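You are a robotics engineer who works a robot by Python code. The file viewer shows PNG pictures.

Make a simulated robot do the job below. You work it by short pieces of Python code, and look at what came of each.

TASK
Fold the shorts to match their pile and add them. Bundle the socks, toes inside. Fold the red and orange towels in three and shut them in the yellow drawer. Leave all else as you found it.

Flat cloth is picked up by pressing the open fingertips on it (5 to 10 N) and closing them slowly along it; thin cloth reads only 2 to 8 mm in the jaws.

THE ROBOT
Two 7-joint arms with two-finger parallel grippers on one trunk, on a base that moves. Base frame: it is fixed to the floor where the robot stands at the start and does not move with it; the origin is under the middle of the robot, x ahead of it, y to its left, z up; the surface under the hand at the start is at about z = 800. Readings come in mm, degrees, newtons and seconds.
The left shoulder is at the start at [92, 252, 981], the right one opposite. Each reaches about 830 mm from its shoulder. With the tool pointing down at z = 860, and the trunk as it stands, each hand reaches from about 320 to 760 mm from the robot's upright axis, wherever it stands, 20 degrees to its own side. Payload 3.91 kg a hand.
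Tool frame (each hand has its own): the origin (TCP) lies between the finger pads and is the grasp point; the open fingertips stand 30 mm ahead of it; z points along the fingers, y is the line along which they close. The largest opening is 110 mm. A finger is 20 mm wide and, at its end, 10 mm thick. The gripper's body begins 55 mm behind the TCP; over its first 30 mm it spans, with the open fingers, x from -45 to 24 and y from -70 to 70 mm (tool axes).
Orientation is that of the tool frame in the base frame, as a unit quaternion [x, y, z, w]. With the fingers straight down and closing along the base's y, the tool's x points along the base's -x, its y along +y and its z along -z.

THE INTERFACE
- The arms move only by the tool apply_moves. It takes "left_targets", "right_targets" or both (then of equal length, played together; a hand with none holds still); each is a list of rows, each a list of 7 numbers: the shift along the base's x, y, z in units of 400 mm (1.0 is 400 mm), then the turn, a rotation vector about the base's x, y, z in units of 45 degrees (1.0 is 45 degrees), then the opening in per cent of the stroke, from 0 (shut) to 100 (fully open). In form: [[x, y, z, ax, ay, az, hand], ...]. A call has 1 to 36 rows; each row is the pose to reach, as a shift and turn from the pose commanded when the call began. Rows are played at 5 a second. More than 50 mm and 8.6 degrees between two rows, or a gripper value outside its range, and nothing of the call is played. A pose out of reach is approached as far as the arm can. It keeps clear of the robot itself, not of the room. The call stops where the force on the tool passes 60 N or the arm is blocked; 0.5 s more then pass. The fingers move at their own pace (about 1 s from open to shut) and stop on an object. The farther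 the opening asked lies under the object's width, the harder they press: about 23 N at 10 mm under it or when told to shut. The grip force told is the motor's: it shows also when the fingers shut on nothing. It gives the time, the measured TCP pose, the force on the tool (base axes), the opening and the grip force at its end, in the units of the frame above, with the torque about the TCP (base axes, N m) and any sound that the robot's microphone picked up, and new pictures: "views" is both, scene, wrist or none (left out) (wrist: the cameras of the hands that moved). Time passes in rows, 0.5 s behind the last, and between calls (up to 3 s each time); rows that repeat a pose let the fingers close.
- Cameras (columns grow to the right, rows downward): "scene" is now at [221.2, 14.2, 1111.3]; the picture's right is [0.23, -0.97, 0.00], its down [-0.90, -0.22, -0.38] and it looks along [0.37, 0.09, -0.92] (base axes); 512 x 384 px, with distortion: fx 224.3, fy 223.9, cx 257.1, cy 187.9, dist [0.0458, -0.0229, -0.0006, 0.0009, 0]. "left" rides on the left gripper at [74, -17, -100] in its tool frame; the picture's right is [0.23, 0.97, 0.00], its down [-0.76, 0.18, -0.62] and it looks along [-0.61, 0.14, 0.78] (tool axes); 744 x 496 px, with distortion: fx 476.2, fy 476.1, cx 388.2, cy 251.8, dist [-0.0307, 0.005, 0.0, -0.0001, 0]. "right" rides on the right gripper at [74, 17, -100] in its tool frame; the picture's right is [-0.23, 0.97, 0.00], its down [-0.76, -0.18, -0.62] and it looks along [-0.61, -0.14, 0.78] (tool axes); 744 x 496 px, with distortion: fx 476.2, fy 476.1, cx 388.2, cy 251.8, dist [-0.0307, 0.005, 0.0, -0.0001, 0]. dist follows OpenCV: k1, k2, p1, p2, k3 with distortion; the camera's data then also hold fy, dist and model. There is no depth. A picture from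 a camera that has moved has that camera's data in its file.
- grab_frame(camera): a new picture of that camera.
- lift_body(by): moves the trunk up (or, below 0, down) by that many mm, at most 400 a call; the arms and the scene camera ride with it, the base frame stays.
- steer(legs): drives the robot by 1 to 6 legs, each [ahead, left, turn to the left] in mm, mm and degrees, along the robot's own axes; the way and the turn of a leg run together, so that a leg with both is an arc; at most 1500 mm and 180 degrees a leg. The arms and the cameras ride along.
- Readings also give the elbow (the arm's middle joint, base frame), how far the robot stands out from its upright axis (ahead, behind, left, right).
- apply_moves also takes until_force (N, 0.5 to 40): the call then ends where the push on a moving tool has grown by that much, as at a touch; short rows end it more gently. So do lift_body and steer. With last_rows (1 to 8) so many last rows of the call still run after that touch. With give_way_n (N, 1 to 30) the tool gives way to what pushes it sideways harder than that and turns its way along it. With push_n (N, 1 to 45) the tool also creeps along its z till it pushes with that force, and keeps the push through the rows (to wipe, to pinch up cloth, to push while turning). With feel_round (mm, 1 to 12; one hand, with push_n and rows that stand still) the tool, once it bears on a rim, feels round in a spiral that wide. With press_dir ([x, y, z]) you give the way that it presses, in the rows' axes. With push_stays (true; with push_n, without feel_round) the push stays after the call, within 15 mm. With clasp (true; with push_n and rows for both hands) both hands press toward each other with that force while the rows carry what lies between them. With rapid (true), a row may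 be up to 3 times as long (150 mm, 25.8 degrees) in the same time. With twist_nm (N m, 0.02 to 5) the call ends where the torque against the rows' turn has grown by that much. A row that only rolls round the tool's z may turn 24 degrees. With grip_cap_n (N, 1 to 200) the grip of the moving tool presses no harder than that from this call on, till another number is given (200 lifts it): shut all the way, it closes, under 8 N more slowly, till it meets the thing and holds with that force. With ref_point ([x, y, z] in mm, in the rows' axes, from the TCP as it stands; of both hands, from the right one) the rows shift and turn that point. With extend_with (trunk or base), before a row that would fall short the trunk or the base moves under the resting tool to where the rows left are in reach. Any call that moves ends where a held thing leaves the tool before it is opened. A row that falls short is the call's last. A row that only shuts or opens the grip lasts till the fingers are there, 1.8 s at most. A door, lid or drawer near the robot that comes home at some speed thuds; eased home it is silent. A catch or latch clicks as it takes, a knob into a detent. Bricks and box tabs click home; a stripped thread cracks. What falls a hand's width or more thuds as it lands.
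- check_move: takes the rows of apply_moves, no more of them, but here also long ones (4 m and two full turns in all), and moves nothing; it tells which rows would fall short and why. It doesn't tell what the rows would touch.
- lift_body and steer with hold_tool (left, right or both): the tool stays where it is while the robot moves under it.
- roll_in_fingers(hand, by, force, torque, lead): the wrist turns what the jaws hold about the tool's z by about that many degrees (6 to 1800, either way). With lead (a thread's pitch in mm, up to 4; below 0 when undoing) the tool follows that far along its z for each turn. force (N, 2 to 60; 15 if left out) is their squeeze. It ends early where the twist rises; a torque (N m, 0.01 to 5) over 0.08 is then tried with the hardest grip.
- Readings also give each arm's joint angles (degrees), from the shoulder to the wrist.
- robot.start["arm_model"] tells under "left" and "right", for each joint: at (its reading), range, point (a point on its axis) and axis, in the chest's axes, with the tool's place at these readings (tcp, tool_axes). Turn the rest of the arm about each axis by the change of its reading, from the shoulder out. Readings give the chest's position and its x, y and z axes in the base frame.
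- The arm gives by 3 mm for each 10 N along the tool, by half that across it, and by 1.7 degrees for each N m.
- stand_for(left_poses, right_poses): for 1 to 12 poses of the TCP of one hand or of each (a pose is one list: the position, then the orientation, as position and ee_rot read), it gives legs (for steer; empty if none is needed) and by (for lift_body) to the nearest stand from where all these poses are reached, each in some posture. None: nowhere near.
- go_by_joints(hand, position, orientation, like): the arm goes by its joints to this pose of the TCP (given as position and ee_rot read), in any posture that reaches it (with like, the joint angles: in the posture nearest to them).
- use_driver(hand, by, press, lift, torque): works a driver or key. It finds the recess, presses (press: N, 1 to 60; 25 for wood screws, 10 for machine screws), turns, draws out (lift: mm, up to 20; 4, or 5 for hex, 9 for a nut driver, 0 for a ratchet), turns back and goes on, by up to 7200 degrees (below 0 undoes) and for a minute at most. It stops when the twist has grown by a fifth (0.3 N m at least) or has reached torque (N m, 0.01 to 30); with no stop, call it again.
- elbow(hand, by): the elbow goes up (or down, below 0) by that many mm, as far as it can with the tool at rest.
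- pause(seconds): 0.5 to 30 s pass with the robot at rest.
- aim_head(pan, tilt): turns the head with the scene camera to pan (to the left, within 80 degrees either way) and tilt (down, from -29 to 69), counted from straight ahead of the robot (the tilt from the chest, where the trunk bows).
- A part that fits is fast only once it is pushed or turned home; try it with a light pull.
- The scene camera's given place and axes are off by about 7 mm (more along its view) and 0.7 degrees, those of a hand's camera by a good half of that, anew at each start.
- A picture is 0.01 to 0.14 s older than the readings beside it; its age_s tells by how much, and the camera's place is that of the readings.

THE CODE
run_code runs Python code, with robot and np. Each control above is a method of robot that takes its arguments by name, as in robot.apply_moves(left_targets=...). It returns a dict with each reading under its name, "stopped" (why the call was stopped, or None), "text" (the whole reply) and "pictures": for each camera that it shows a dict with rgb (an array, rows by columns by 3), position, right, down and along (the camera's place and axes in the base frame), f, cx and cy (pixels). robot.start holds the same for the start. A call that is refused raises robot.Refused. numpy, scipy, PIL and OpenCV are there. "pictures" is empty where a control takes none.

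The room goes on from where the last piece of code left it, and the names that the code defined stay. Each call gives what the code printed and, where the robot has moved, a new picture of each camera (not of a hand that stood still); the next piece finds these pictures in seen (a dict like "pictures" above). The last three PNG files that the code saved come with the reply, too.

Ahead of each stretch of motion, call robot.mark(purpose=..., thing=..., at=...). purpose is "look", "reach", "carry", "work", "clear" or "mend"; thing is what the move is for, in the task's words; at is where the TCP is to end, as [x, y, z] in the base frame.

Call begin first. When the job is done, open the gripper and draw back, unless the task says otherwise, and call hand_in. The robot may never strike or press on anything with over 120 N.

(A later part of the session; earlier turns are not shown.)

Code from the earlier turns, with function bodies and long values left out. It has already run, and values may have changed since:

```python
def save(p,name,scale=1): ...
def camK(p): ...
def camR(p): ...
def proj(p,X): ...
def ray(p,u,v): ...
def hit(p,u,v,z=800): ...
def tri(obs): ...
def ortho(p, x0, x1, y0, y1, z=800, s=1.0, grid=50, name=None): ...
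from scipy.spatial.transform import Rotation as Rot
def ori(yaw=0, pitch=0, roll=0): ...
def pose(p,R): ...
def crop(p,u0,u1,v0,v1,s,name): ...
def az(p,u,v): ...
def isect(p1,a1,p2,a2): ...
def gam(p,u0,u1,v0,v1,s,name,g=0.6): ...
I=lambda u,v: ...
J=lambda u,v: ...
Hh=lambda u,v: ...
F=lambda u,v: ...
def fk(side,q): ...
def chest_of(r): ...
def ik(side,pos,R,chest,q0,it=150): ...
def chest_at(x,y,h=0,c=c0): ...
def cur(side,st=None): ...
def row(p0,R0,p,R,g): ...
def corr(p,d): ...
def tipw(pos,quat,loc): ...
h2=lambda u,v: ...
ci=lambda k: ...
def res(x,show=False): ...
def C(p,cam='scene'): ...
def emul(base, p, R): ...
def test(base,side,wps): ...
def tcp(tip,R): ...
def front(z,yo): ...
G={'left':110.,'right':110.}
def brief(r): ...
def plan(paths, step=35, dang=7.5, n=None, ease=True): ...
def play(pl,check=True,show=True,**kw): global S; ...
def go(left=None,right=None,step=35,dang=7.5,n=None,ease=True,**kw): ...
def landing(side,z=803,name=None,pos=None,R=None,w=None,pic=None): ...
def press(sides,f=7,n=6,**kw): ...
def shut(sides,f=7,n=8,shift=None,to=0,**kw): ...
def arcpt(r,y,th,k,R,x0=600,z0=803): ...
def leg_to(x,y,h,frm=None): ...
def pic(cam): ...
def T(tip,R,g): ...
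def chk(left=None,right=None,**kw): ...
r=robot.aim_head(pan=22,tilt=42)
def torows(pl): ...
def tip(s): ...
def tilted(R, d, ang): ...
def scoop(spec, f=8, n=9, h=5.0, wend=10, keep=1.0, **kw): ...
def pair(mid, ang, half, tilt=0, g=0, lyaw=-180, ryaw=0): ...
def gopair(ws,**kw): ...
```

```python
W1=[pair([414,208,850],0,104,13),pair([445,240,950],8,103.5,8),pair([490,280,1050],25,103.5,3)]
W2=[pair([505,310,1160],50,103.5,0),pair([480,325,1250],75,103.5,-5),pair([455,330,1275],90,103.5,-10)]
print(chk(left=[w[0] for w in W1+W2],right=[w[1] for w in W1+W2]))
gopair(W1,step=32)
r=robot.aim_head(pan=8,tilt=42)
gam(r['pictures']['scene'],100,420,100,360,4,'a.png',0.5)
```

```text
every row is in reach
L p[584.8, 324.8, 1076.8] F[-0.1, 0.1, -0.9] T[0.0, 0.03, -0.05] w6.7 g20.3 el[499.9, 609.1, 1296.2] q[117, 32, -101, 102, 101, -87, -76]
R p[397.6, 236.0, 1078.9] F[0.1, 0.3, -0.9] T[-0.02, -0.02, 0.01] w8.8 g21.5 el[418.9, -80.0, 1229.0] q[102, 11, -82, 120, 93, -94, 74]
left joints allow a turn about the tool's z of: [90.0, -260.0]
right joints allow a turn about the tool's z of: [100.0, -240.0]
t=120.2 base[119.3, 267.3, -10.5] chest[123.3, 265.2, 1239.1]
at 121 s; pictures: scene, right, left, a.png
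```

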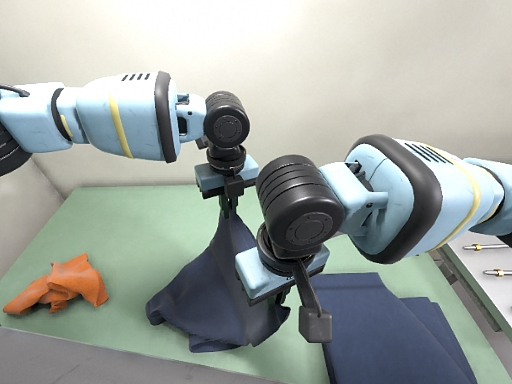

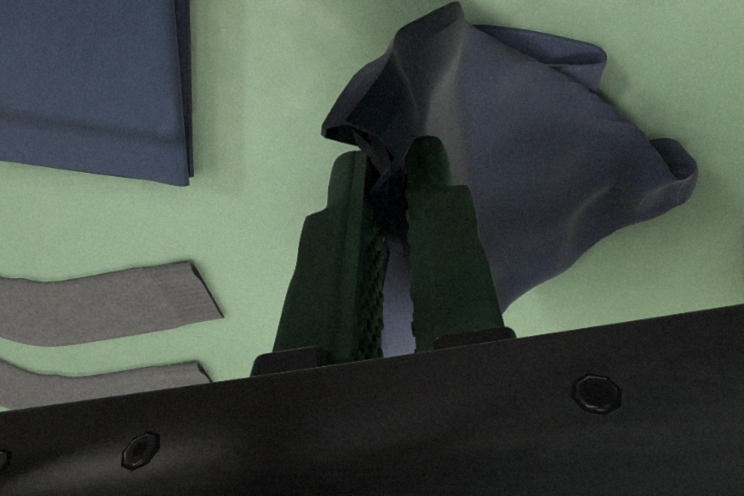

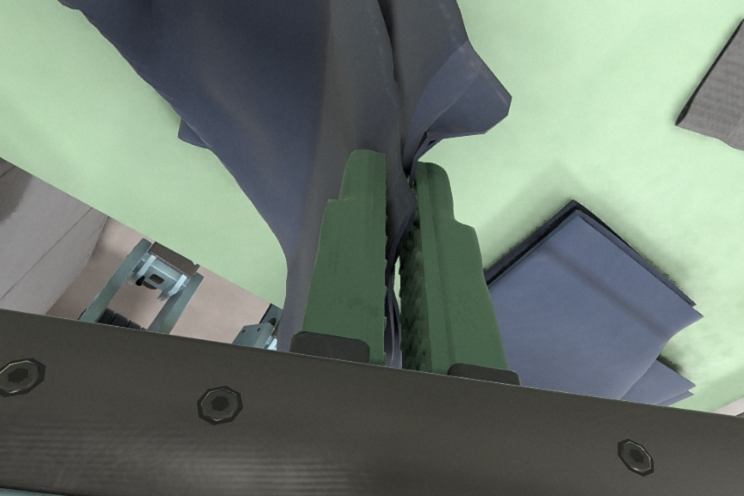

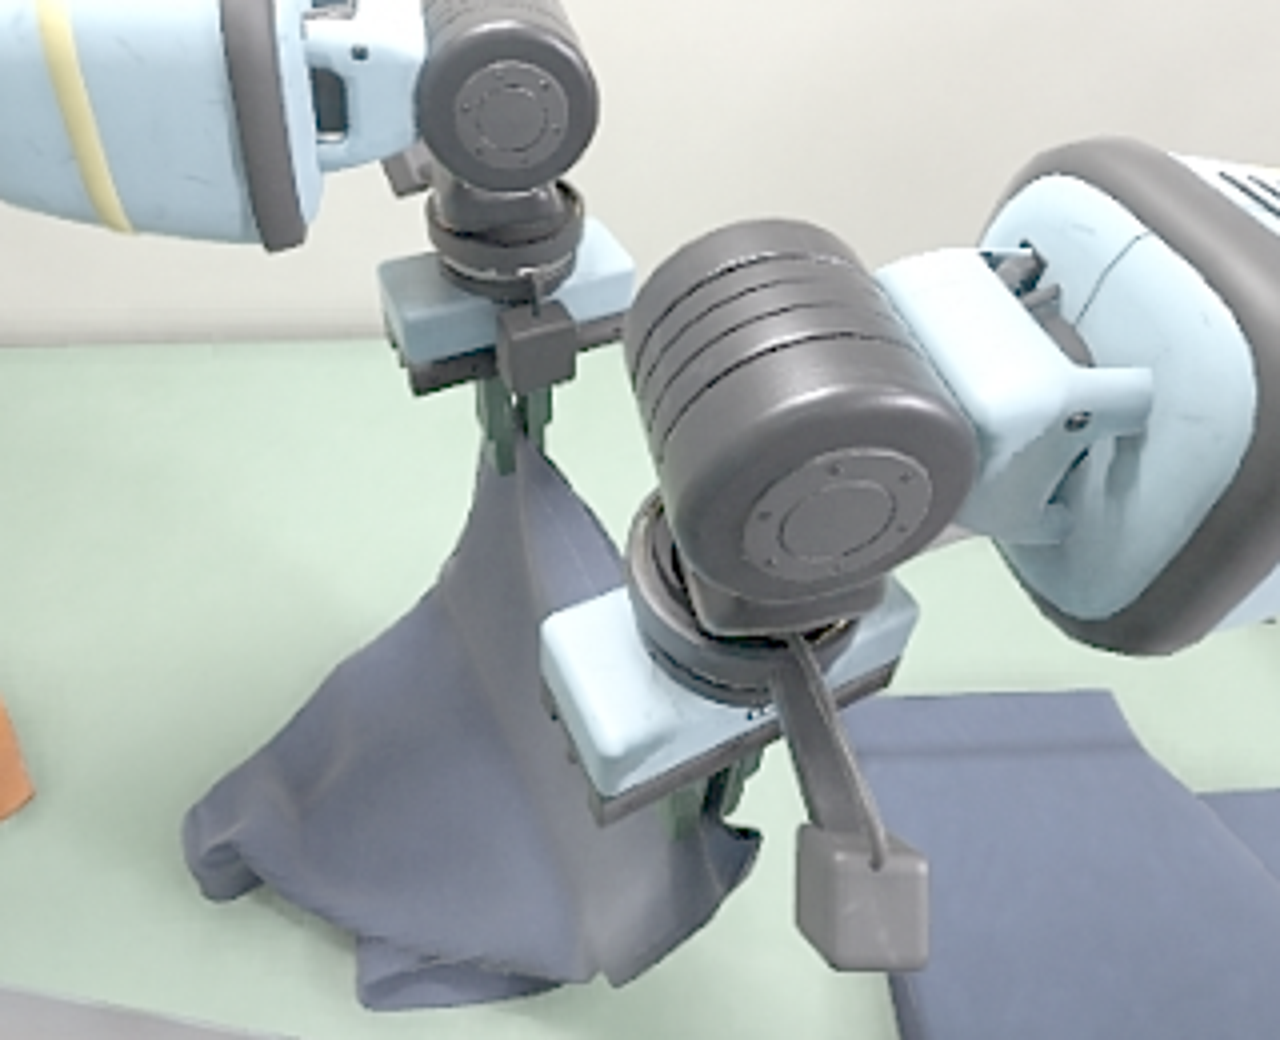

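```python
robot.mark(purpose="work",thing="shorts, hang straight by the hems",at=[460,433,1305])
gopair(W2,step=32)
r=robot.aim_head(pan=8,tilt=45)
gam(r['pictures']['scene'],100,420,0,360,3,'a.png',0.5)
```

```text
L p[450.5, 432.8, 1303.7] F[0.1, 0.3, -1.2] T[-0.07, 0.04, -0.06] w6.3 g19.2 el[375.9, 725.9, 1406.0] q[153, 53, -93, 124, 125, -101, -6]
R p[449.5, 226.8, 1304.3] F[-0.1, 0.7, -0.8] T[-0.07, -0.02, -0.03] w6.3 g15.6 el[368.0, -68.1, 1414.1] q[135, 11, -77, 99, 114, -100, -7]
left joints allow a turn about the tool's z of: [170.0, -180.0]
right joints allow a turn about the tool's z of: [130.0, -170.0]
t=124.3 base[119.3, 267.3, -10.5] chest[123.1, 265.2, 1239.5]
at 125 s; pictures: scene, right, left, a.png
```

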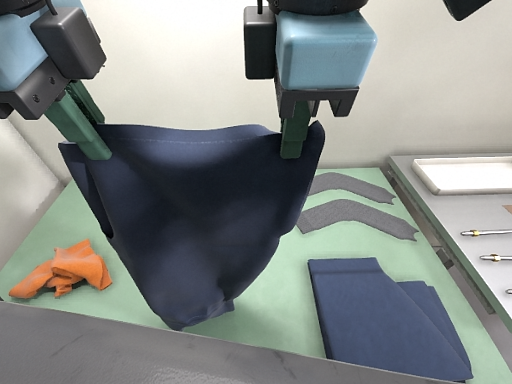

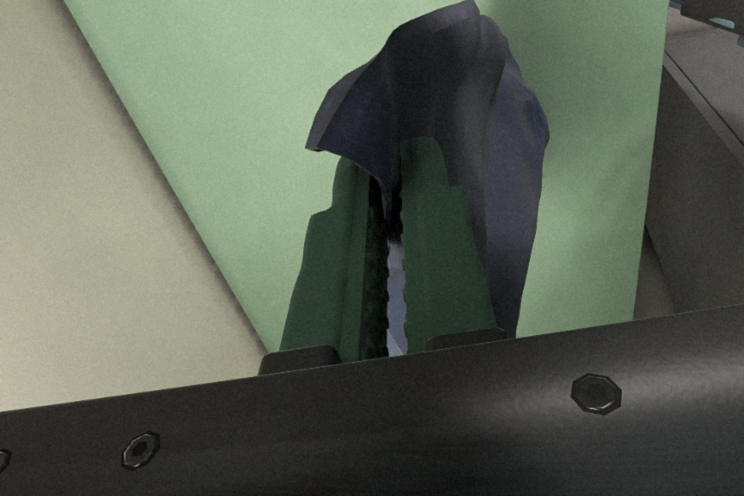

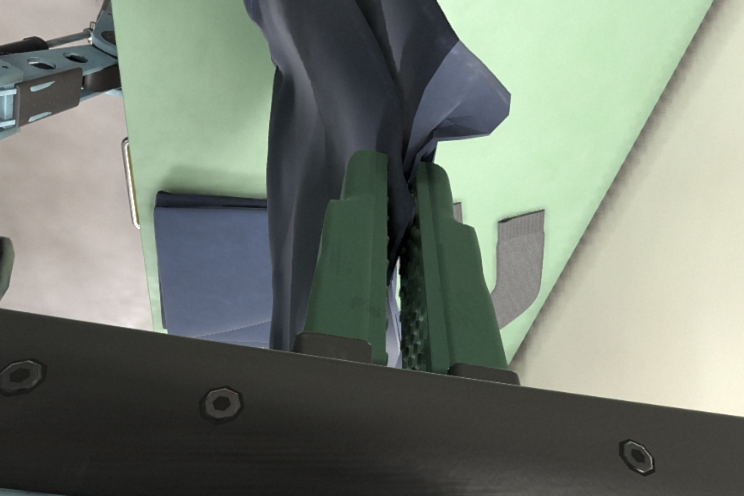

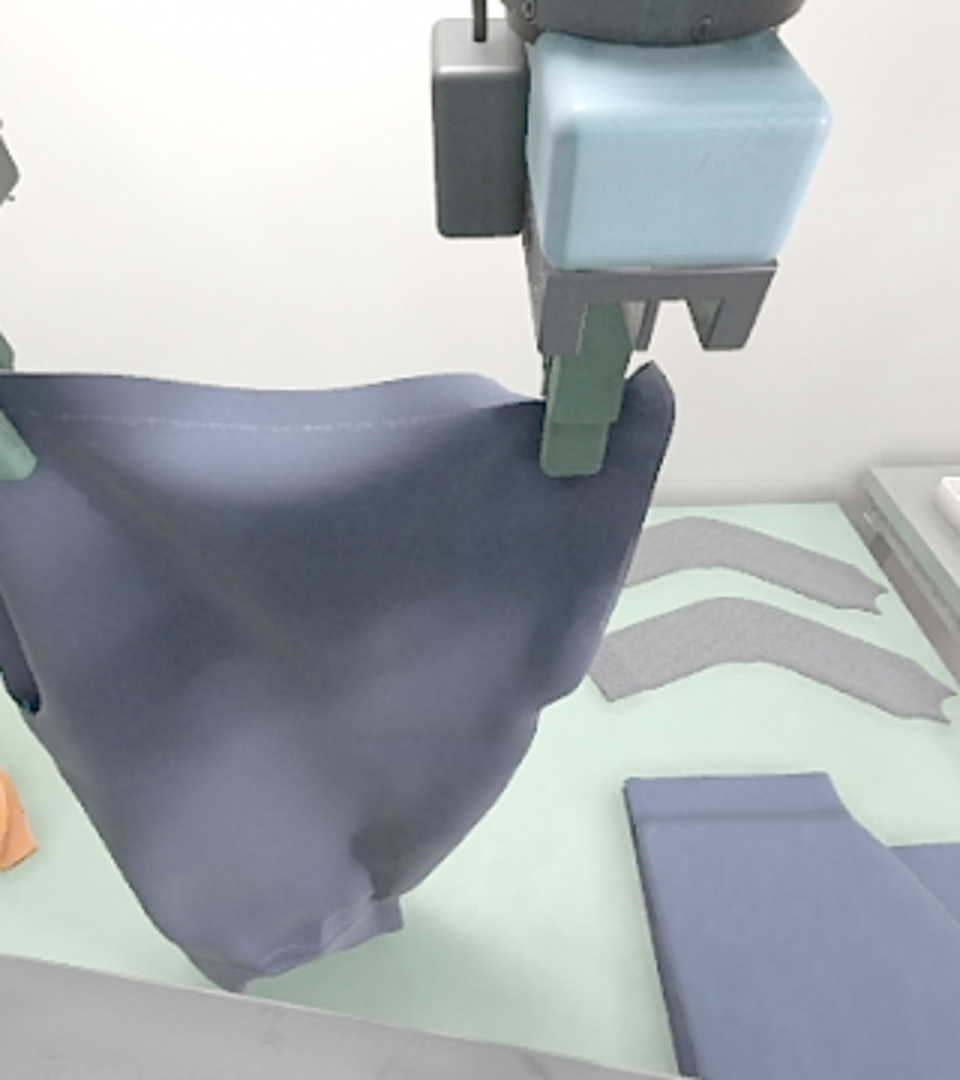

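```python
fr=[robot.grab_frame(camera='scene')['pictures']['scene']['rgb'].astype(float) for _ in range(4)]
q=dict(seen['scene']);q['rgb']=np.mean(fr,0)
gam(q,130,290,240,345,9,'a.png',0.45)
gam(seen['right'],280,600,0,360,3,'b.png',0.45)
gam(seen['left'],220,540,0,360,3,'c.png',0.45)
```

```text
at 129 s; pictures: a.png, b.png, c.png
```

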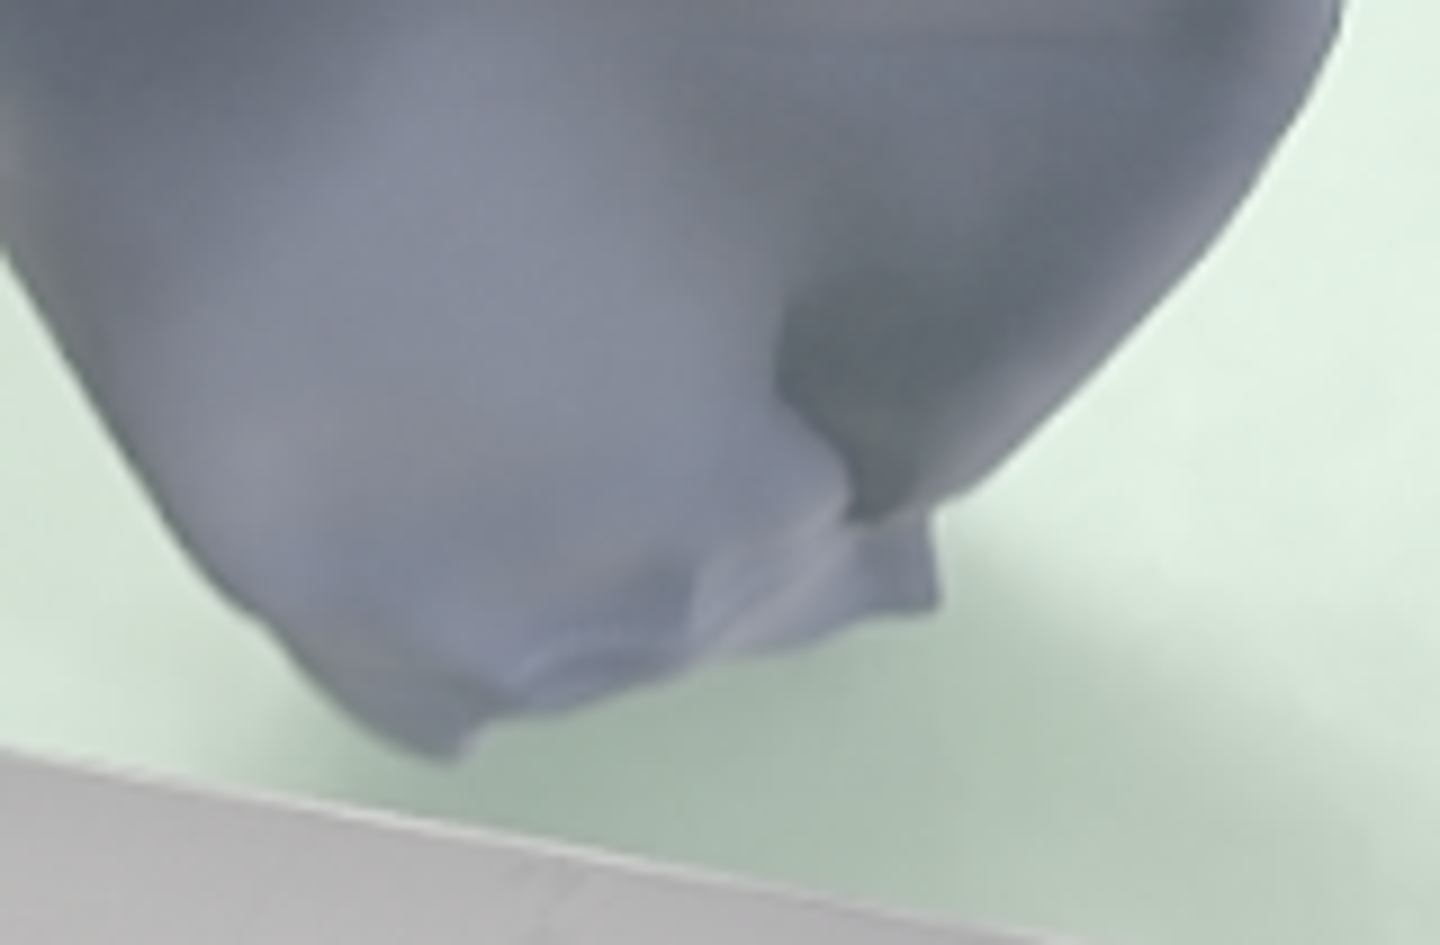

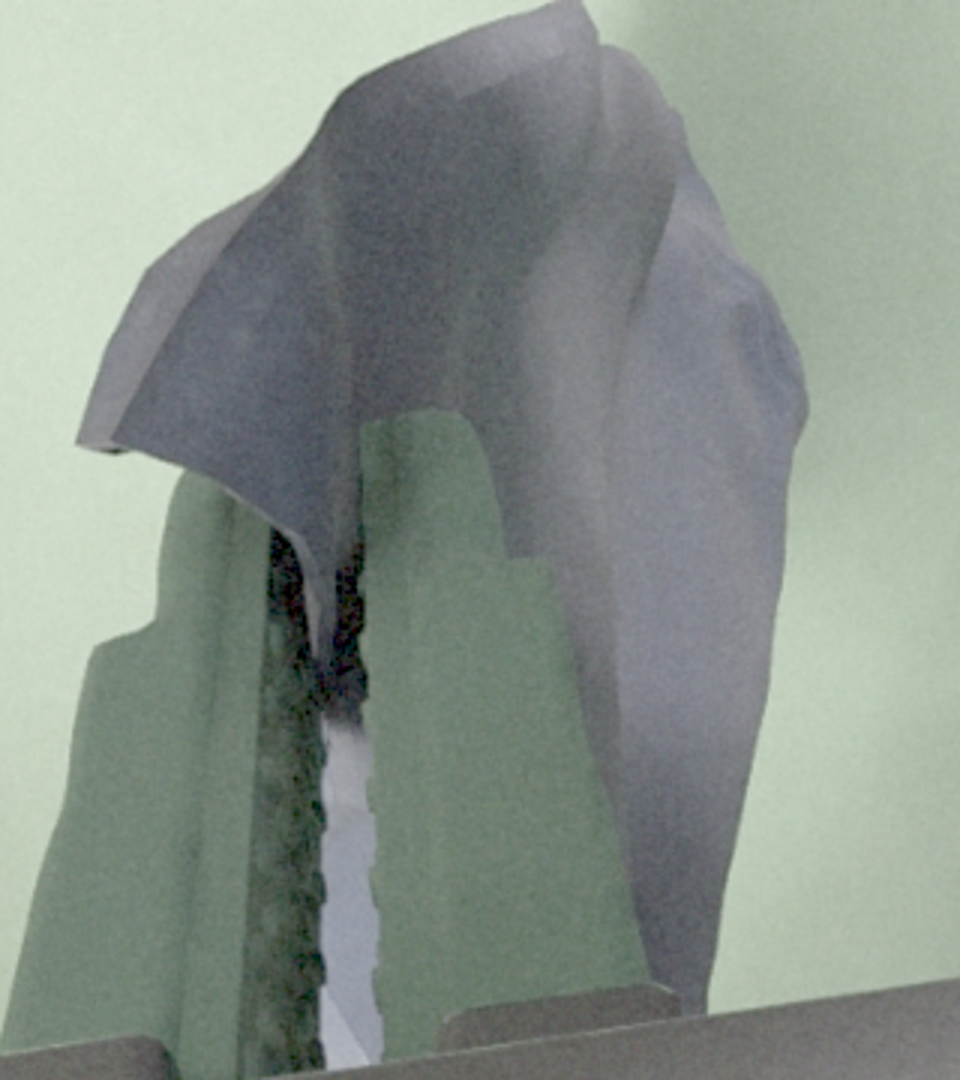

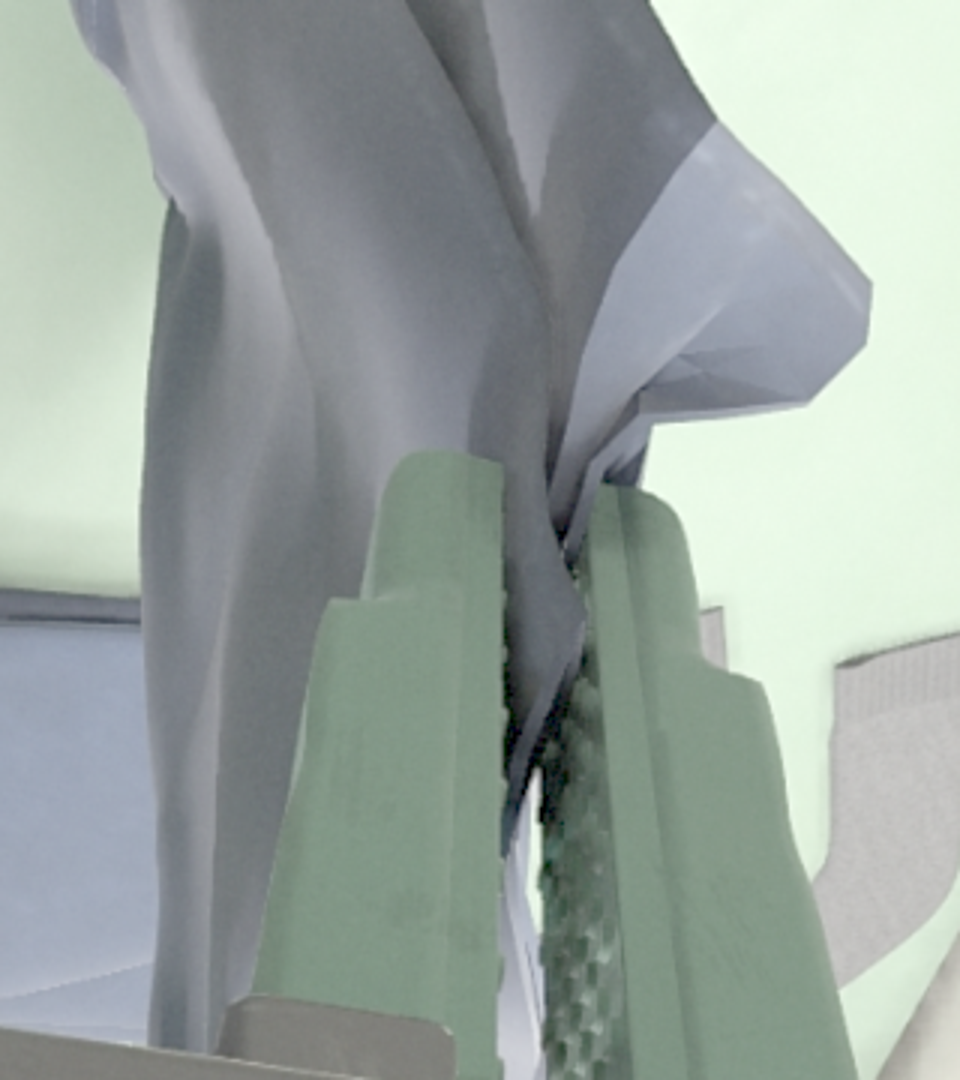

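```python
robot.mark(purpose="work",thing="shorts, lay the waist part flat",at=[700,433,1020])
gopair([pair([440,330,1255],90,104,-5),pair([475,330,1210],90,104,-5),pair([600,330,1090],90,104,-15),pair([715,330,990],90,104,-22)],step=30)
q=robot.grab_frame(camera='scene')['pictures']['scene']
gam(q,110,350,170,360,6,'a.png',0.5)
ortho(C(q),350,800,100,550,z=808,s=2,name='b.png');
```

```text
L p[703.7, 434.6, 1018.1] F[-0.7, 0.5, -0.2] T[-0.05, -0.02, -0.04] w6.3 g19.0 el[468.9, 684.0, 1274.9] q[115, 46, -113, 101, 75, -65, -21]
R p[703.6, 226.2, 1017.3] F[-0.2, 0.0, -0.7] T[-0.01, 0.02, 0.01] w6.3 g14.7 el[431.0, -3.0, 1238.1] q[105, -2, -101, 63, 77, -69, -30]
left joints allow a turn about the tool's z of: [150.0, -200.0]
right joints allow a turn about the tool's z of: [210.0, -140.0]
t=132.3 base[119.3, 267.3, -10.5] chest[122.8, 265.4, 1240.2]
at 132 s; pictures: scene, right, left, a.png, b.png
```

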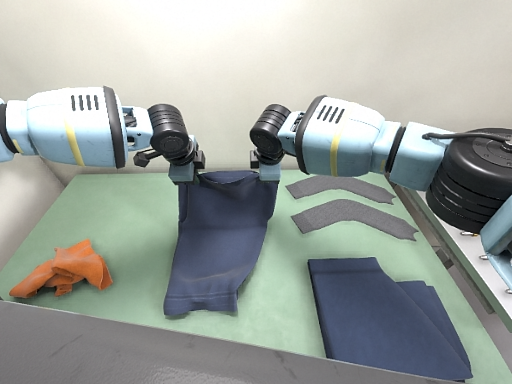

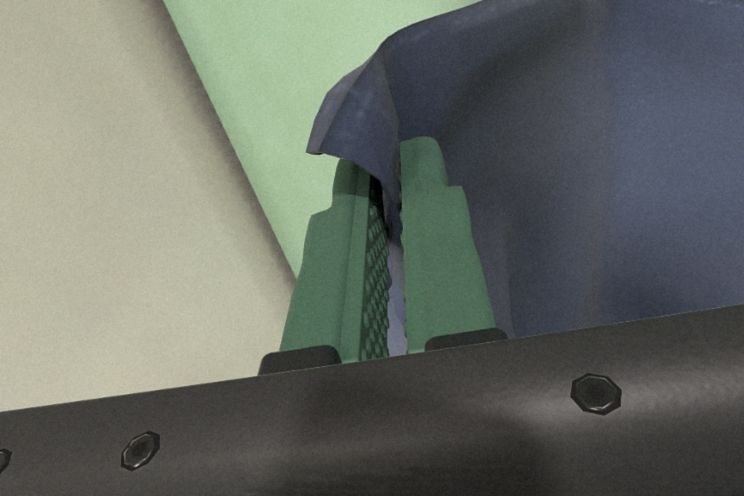

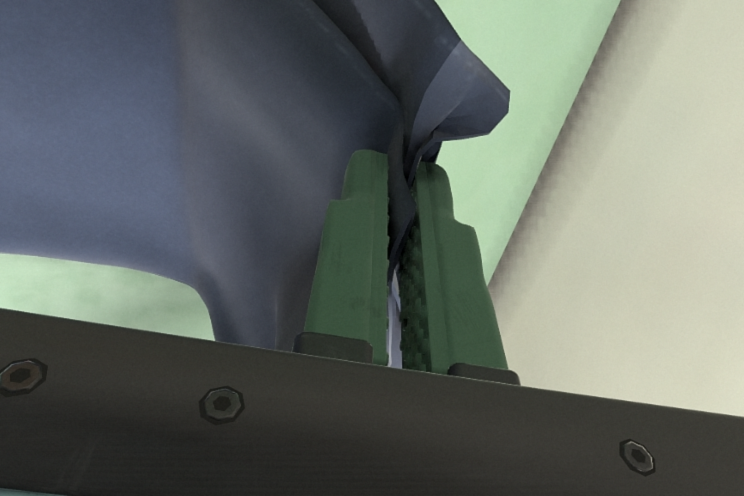

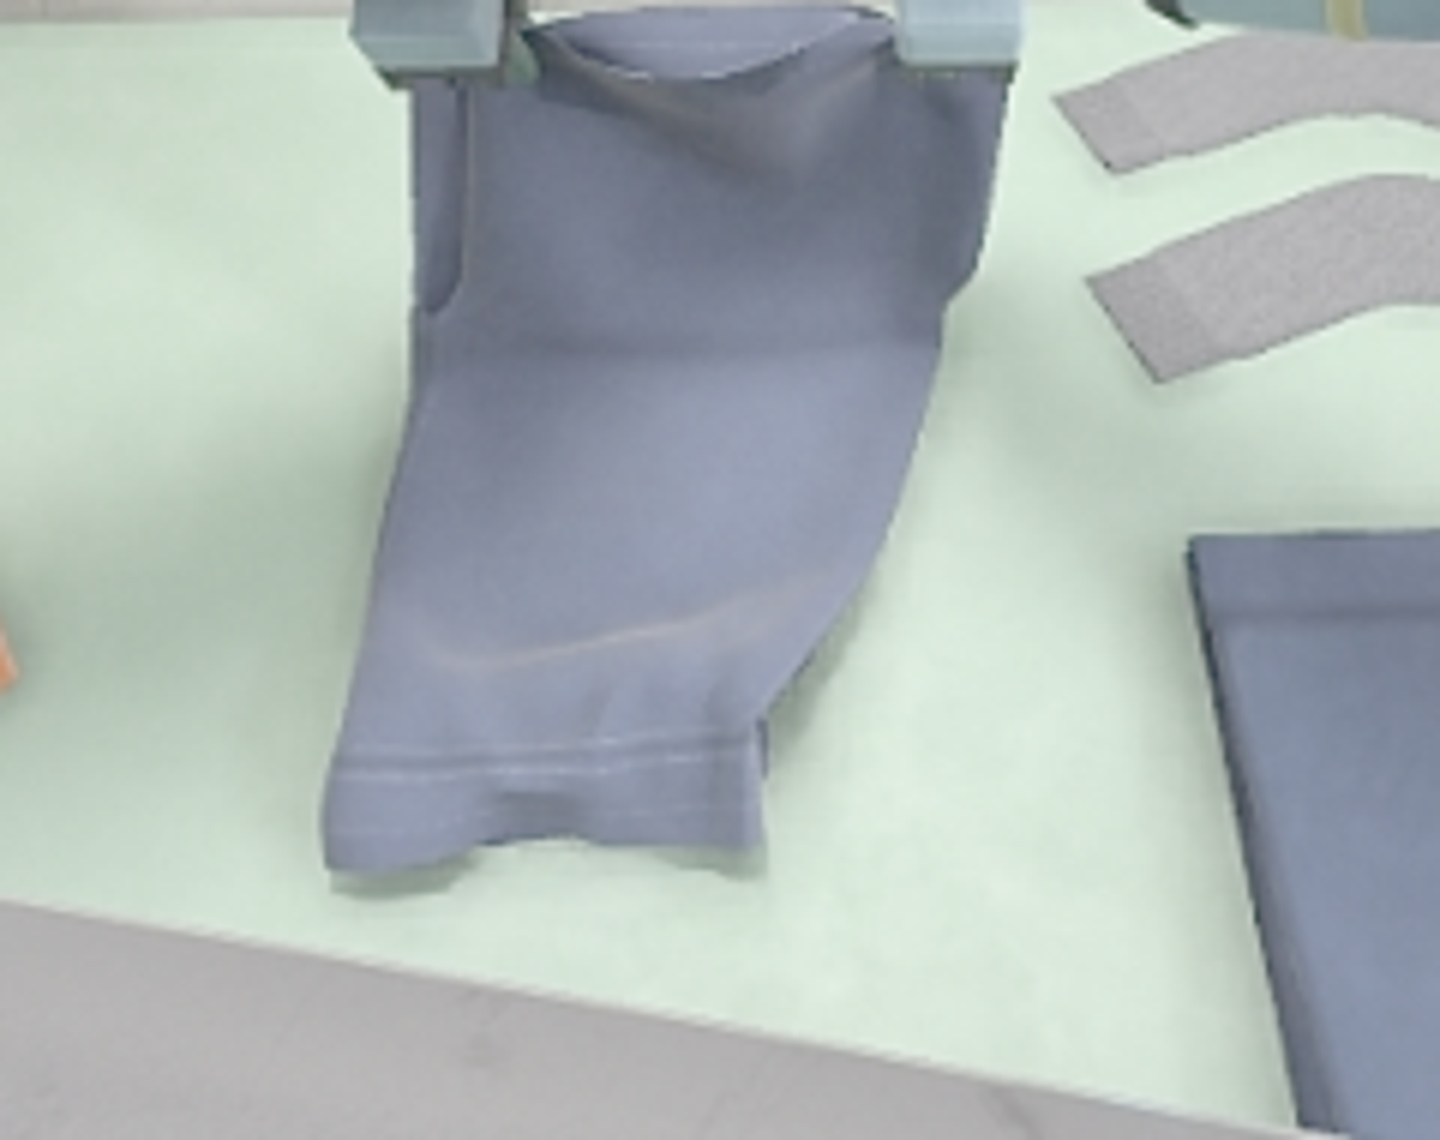

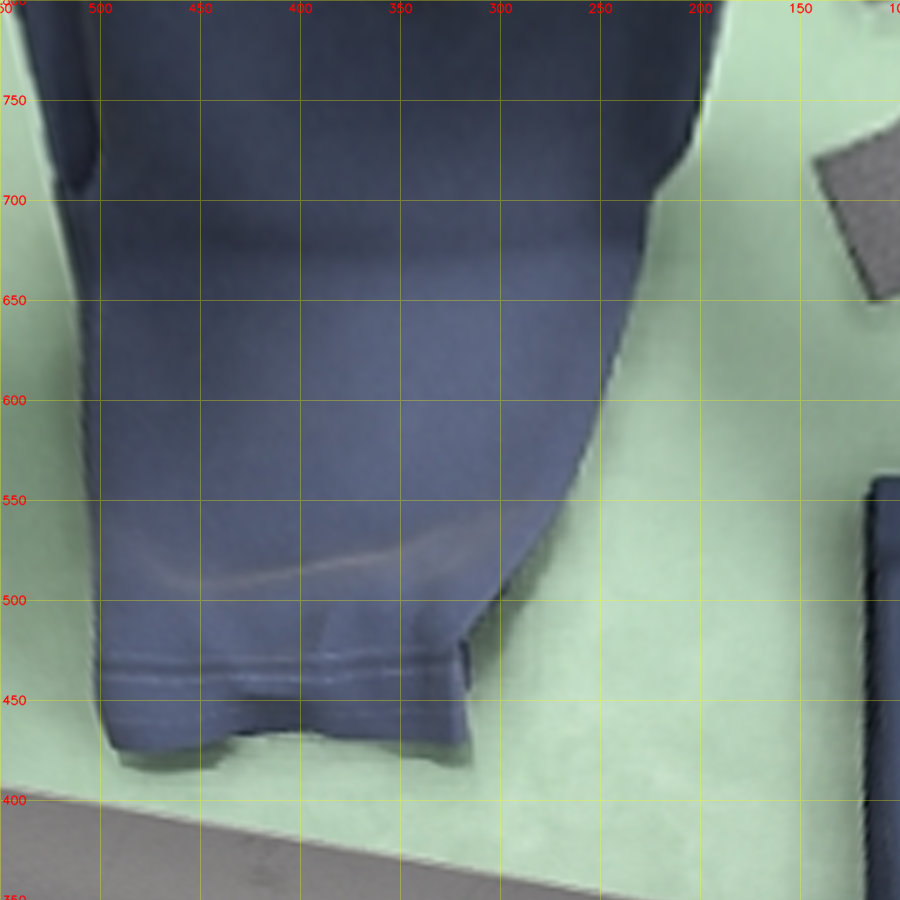

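```python
robot.mark(purpose="work",thing="shorts, cross fold",at=[530,445,875])
gopair([pair([660,334,972],90,104,-26),pair([595,338,922],90,104,-32),pair([548,340,850],90,104,-38)],step=26)
q=robot.grab_frame(camera='scene')['pictures']['scene']
gam(q,110,350,170,360,6,'a.png',0.5)
ortho(C(q),350,800,100,550,z=815,s=2,name='b.png');
```

```text
L p[529.0, 443.7, 873.9] F[-0.8, 0.0, 0.1] T[0.01, -0.02, 0.0] w6.1 g18.3 el[443.9, 713.9, 1168.0] q[91, 52, -124, 132, 14, -78, 24]
R p[529.5, 235.7, 873.4] F[-0.3, 0.3, -0.8] T[-0.03, -0.04, -0.01] w6.3 g15.3 el[422.1, -36.9, 1167.1] q[95, 3, -120, 105, 32, -74, 23]
left joints allow a turn about the tool's z of: [210.0, -250.0]
right joints allow a turn about the tool's z of: [220.0, -90.0]
t=135.1 base[119.3, 267.4, -10.5] chest[123.8, 265.2, 1239.0]
at 135 s; pictures: scene, right, left, a.png, b.png
```

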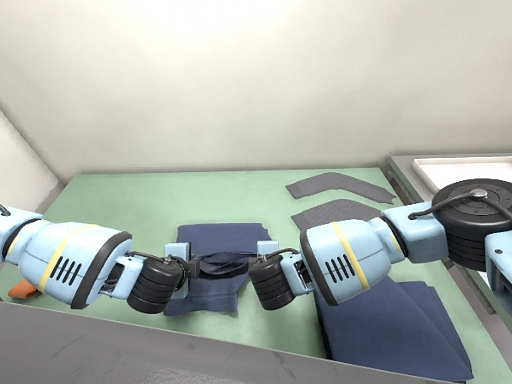

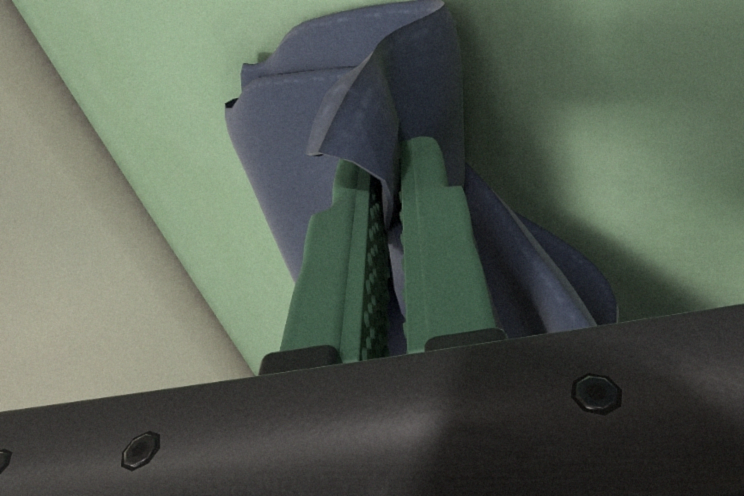

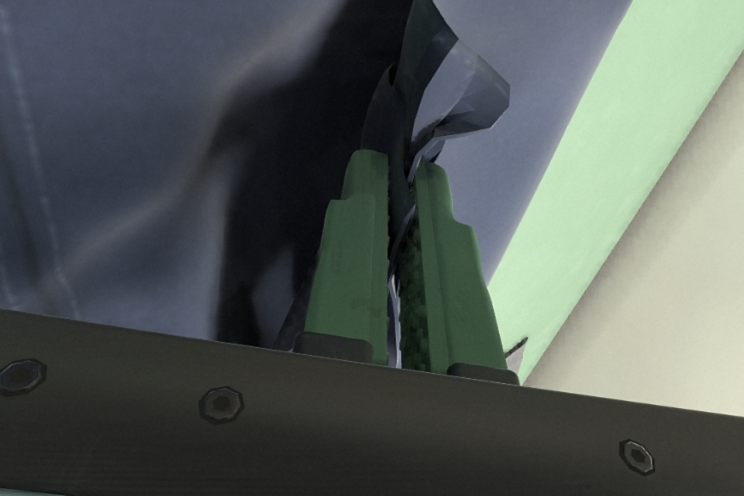

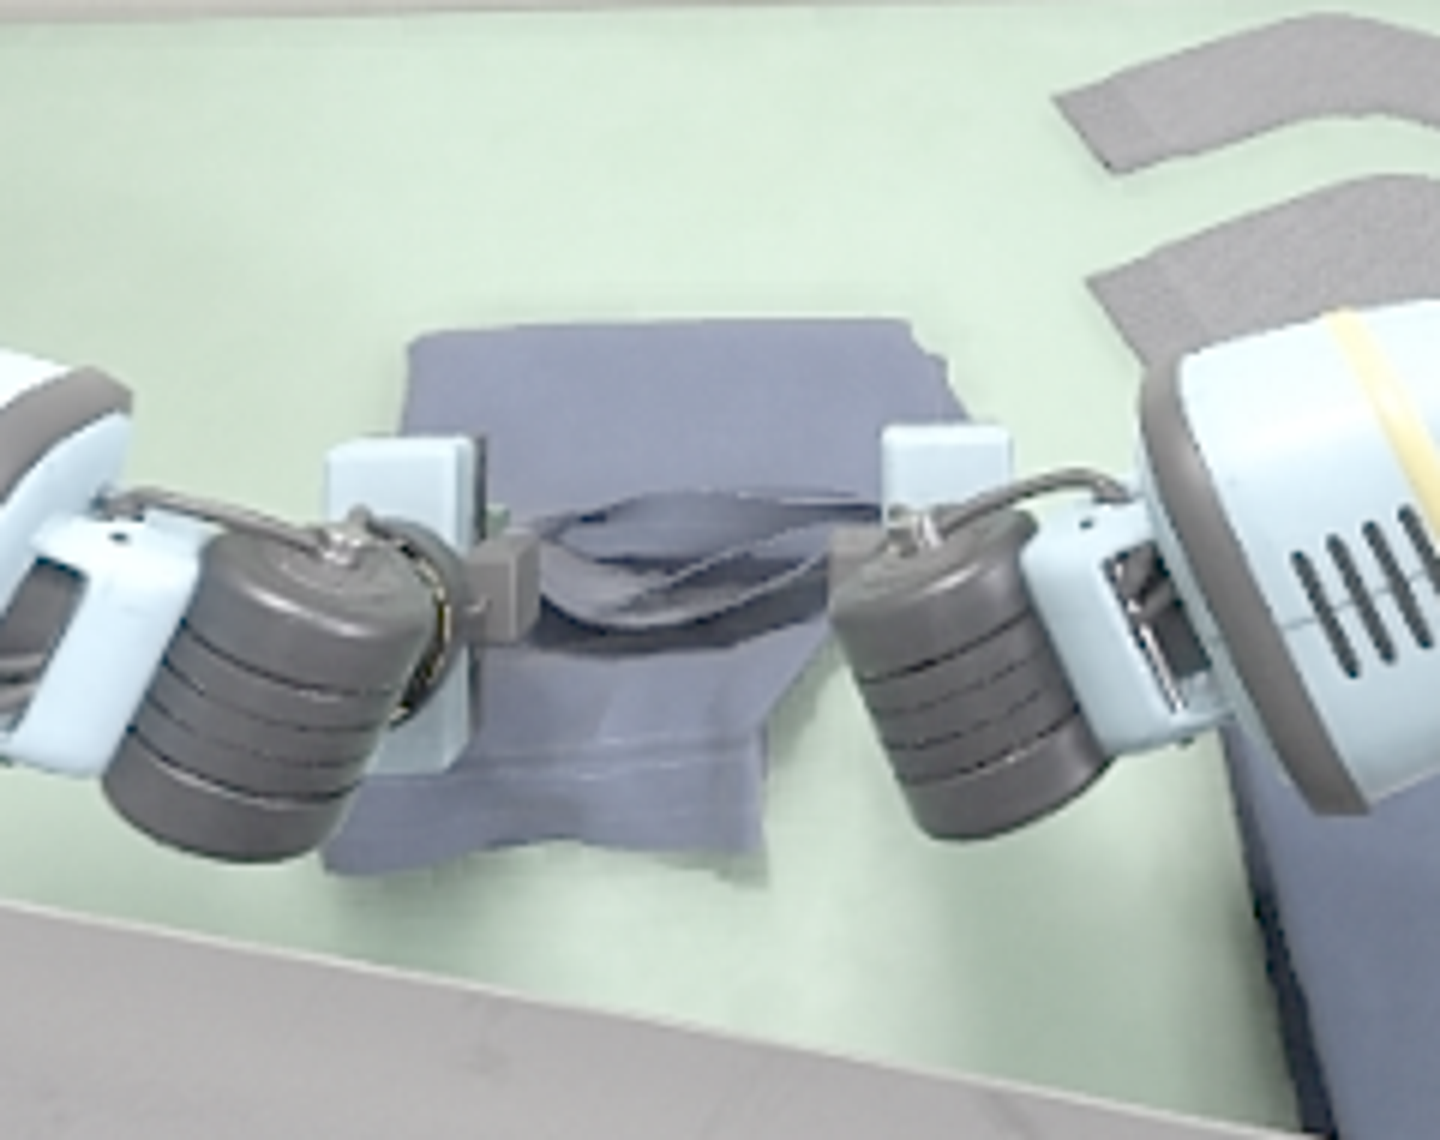

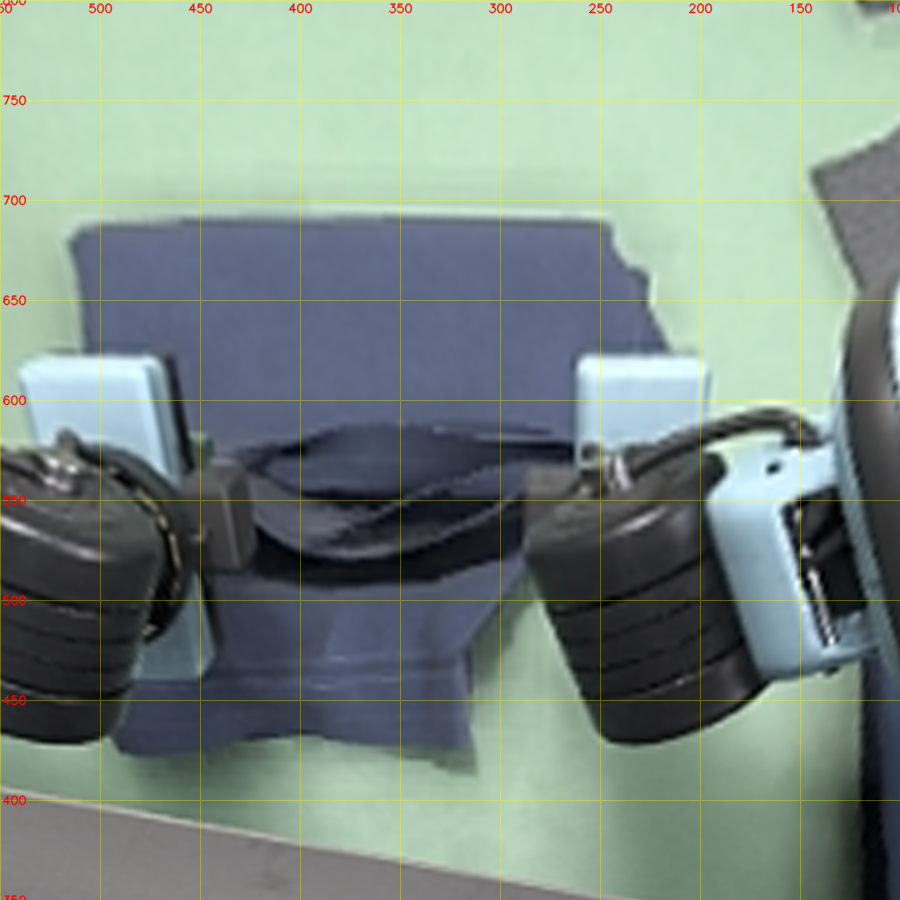

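```python
robot.mark(purpose="clear",thing="shorts, hems",at=[480,444,930])
ws=[pair([542,340,843],90,104,-38,22)]*2+[pair([542-15*i,340,843-2.5*i],90,104,-38+4*i,22+2*i) for i in range(1,6)]
play({'left':[w[0] for w in ws],'right':[w[1] for w in ws]},show=False)
robot.mark(purpose="reach",thing="shorts, fold",at=[600,470,940])
gopair([pair([462,342,880],90,108,-12,40),pair([560,362,915],90,108,-5,70)],step=35)
q=robot.grab_frame(camera='scene')['pictures']['scene']
gam(q,110,350,170,360,6,'a.png',0.5)
```

```text
L p[557.9, 469.9, 945.1] F[-0.5, -0.5, 0.1] T[0.07, -0.06, 0.02] w70.1 g0.1 el[429.9, 739.1, 1239.1] q[108, 58, -115, 121, 76, -69, -14]
R p[557.4, 253.3, 945.4] F[-0.4, 0.3, 0.0] T[-0.03, -0.06, 0.0] w69.5 g0.1 el[428.0, -25.1, 1204.9] q[100, 2, -103, 84, 82, -76, -16]
left joints allow a turn about the tool's z of: [160.0, -190.0]
right joints allow a turn about the tool's z of: [190.0, -150.0]
t=138.9 base[119.2, 267.3, -10.5] chest[123.0, 265.3, 1239.6]
at 139 s; pictures: scene, right, left, a.png
```

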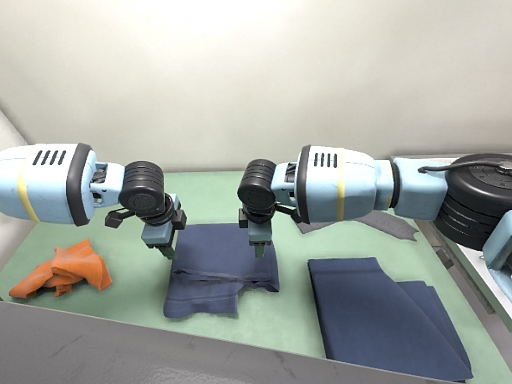

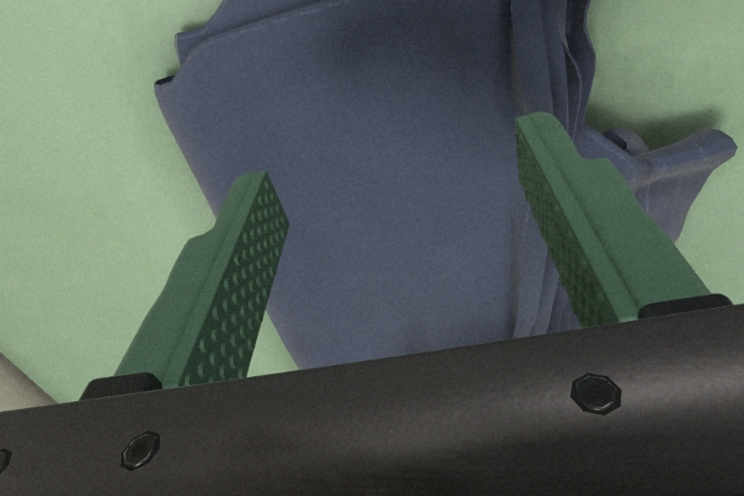

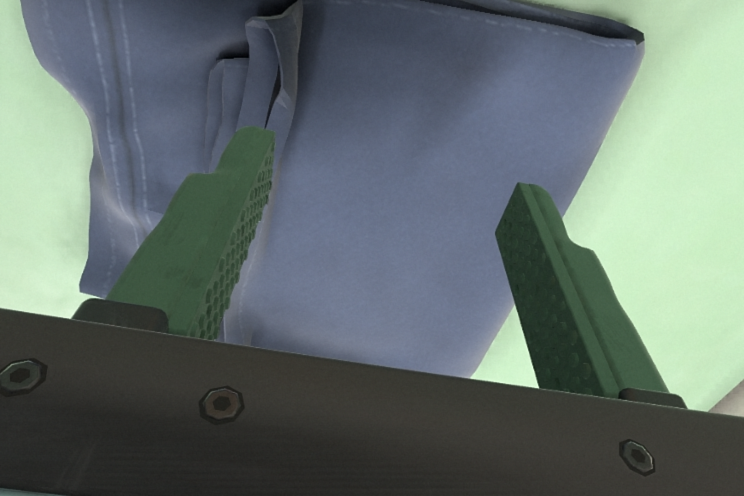

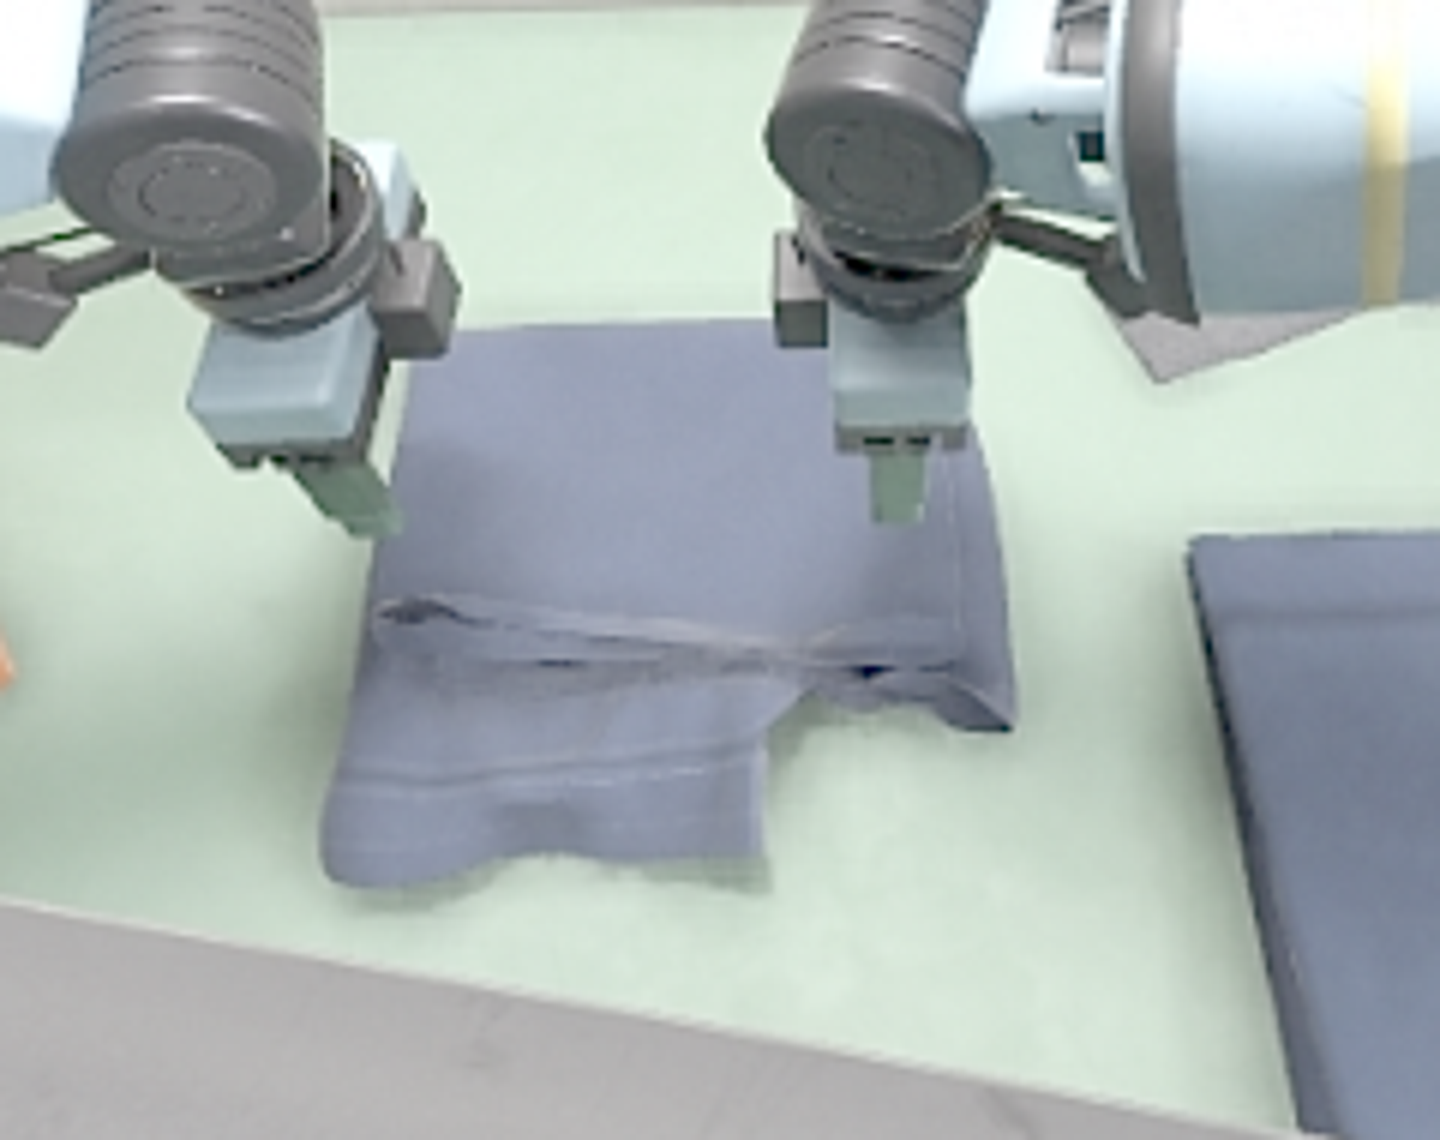

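```python
cr=C(seen['right'],'right');cl=C(seen['left'],'left');cs=C(seen['scene'])
print('lip L',tri([(cl,300,5),(cs,110+378/6,170+607/6)]))
print('nose L',tri([(cl,644,38),(cs,110+410/6,170+343/6)]))
ortho(cr,400,750,170,450,z=818,s=3,name='a.png',grid=25)
ortho(cl,400,750,300,550,z=818,s=3,name='b.png',grid=25)
ortho(cs,380,750,150,550,z=818,s=2.5,name='c.png',grid=25);
```

```text
lip L (array([525.2, 492.5, 824.2]), [[3.5, 4.5], [-0.6, 0.6]])
nose L (array([677.4, 512. , 818.4]), [[-3.1, -1.3], [0.0, -0.5]])
at 139 s; pictures: a.png, b.png, c.png
```

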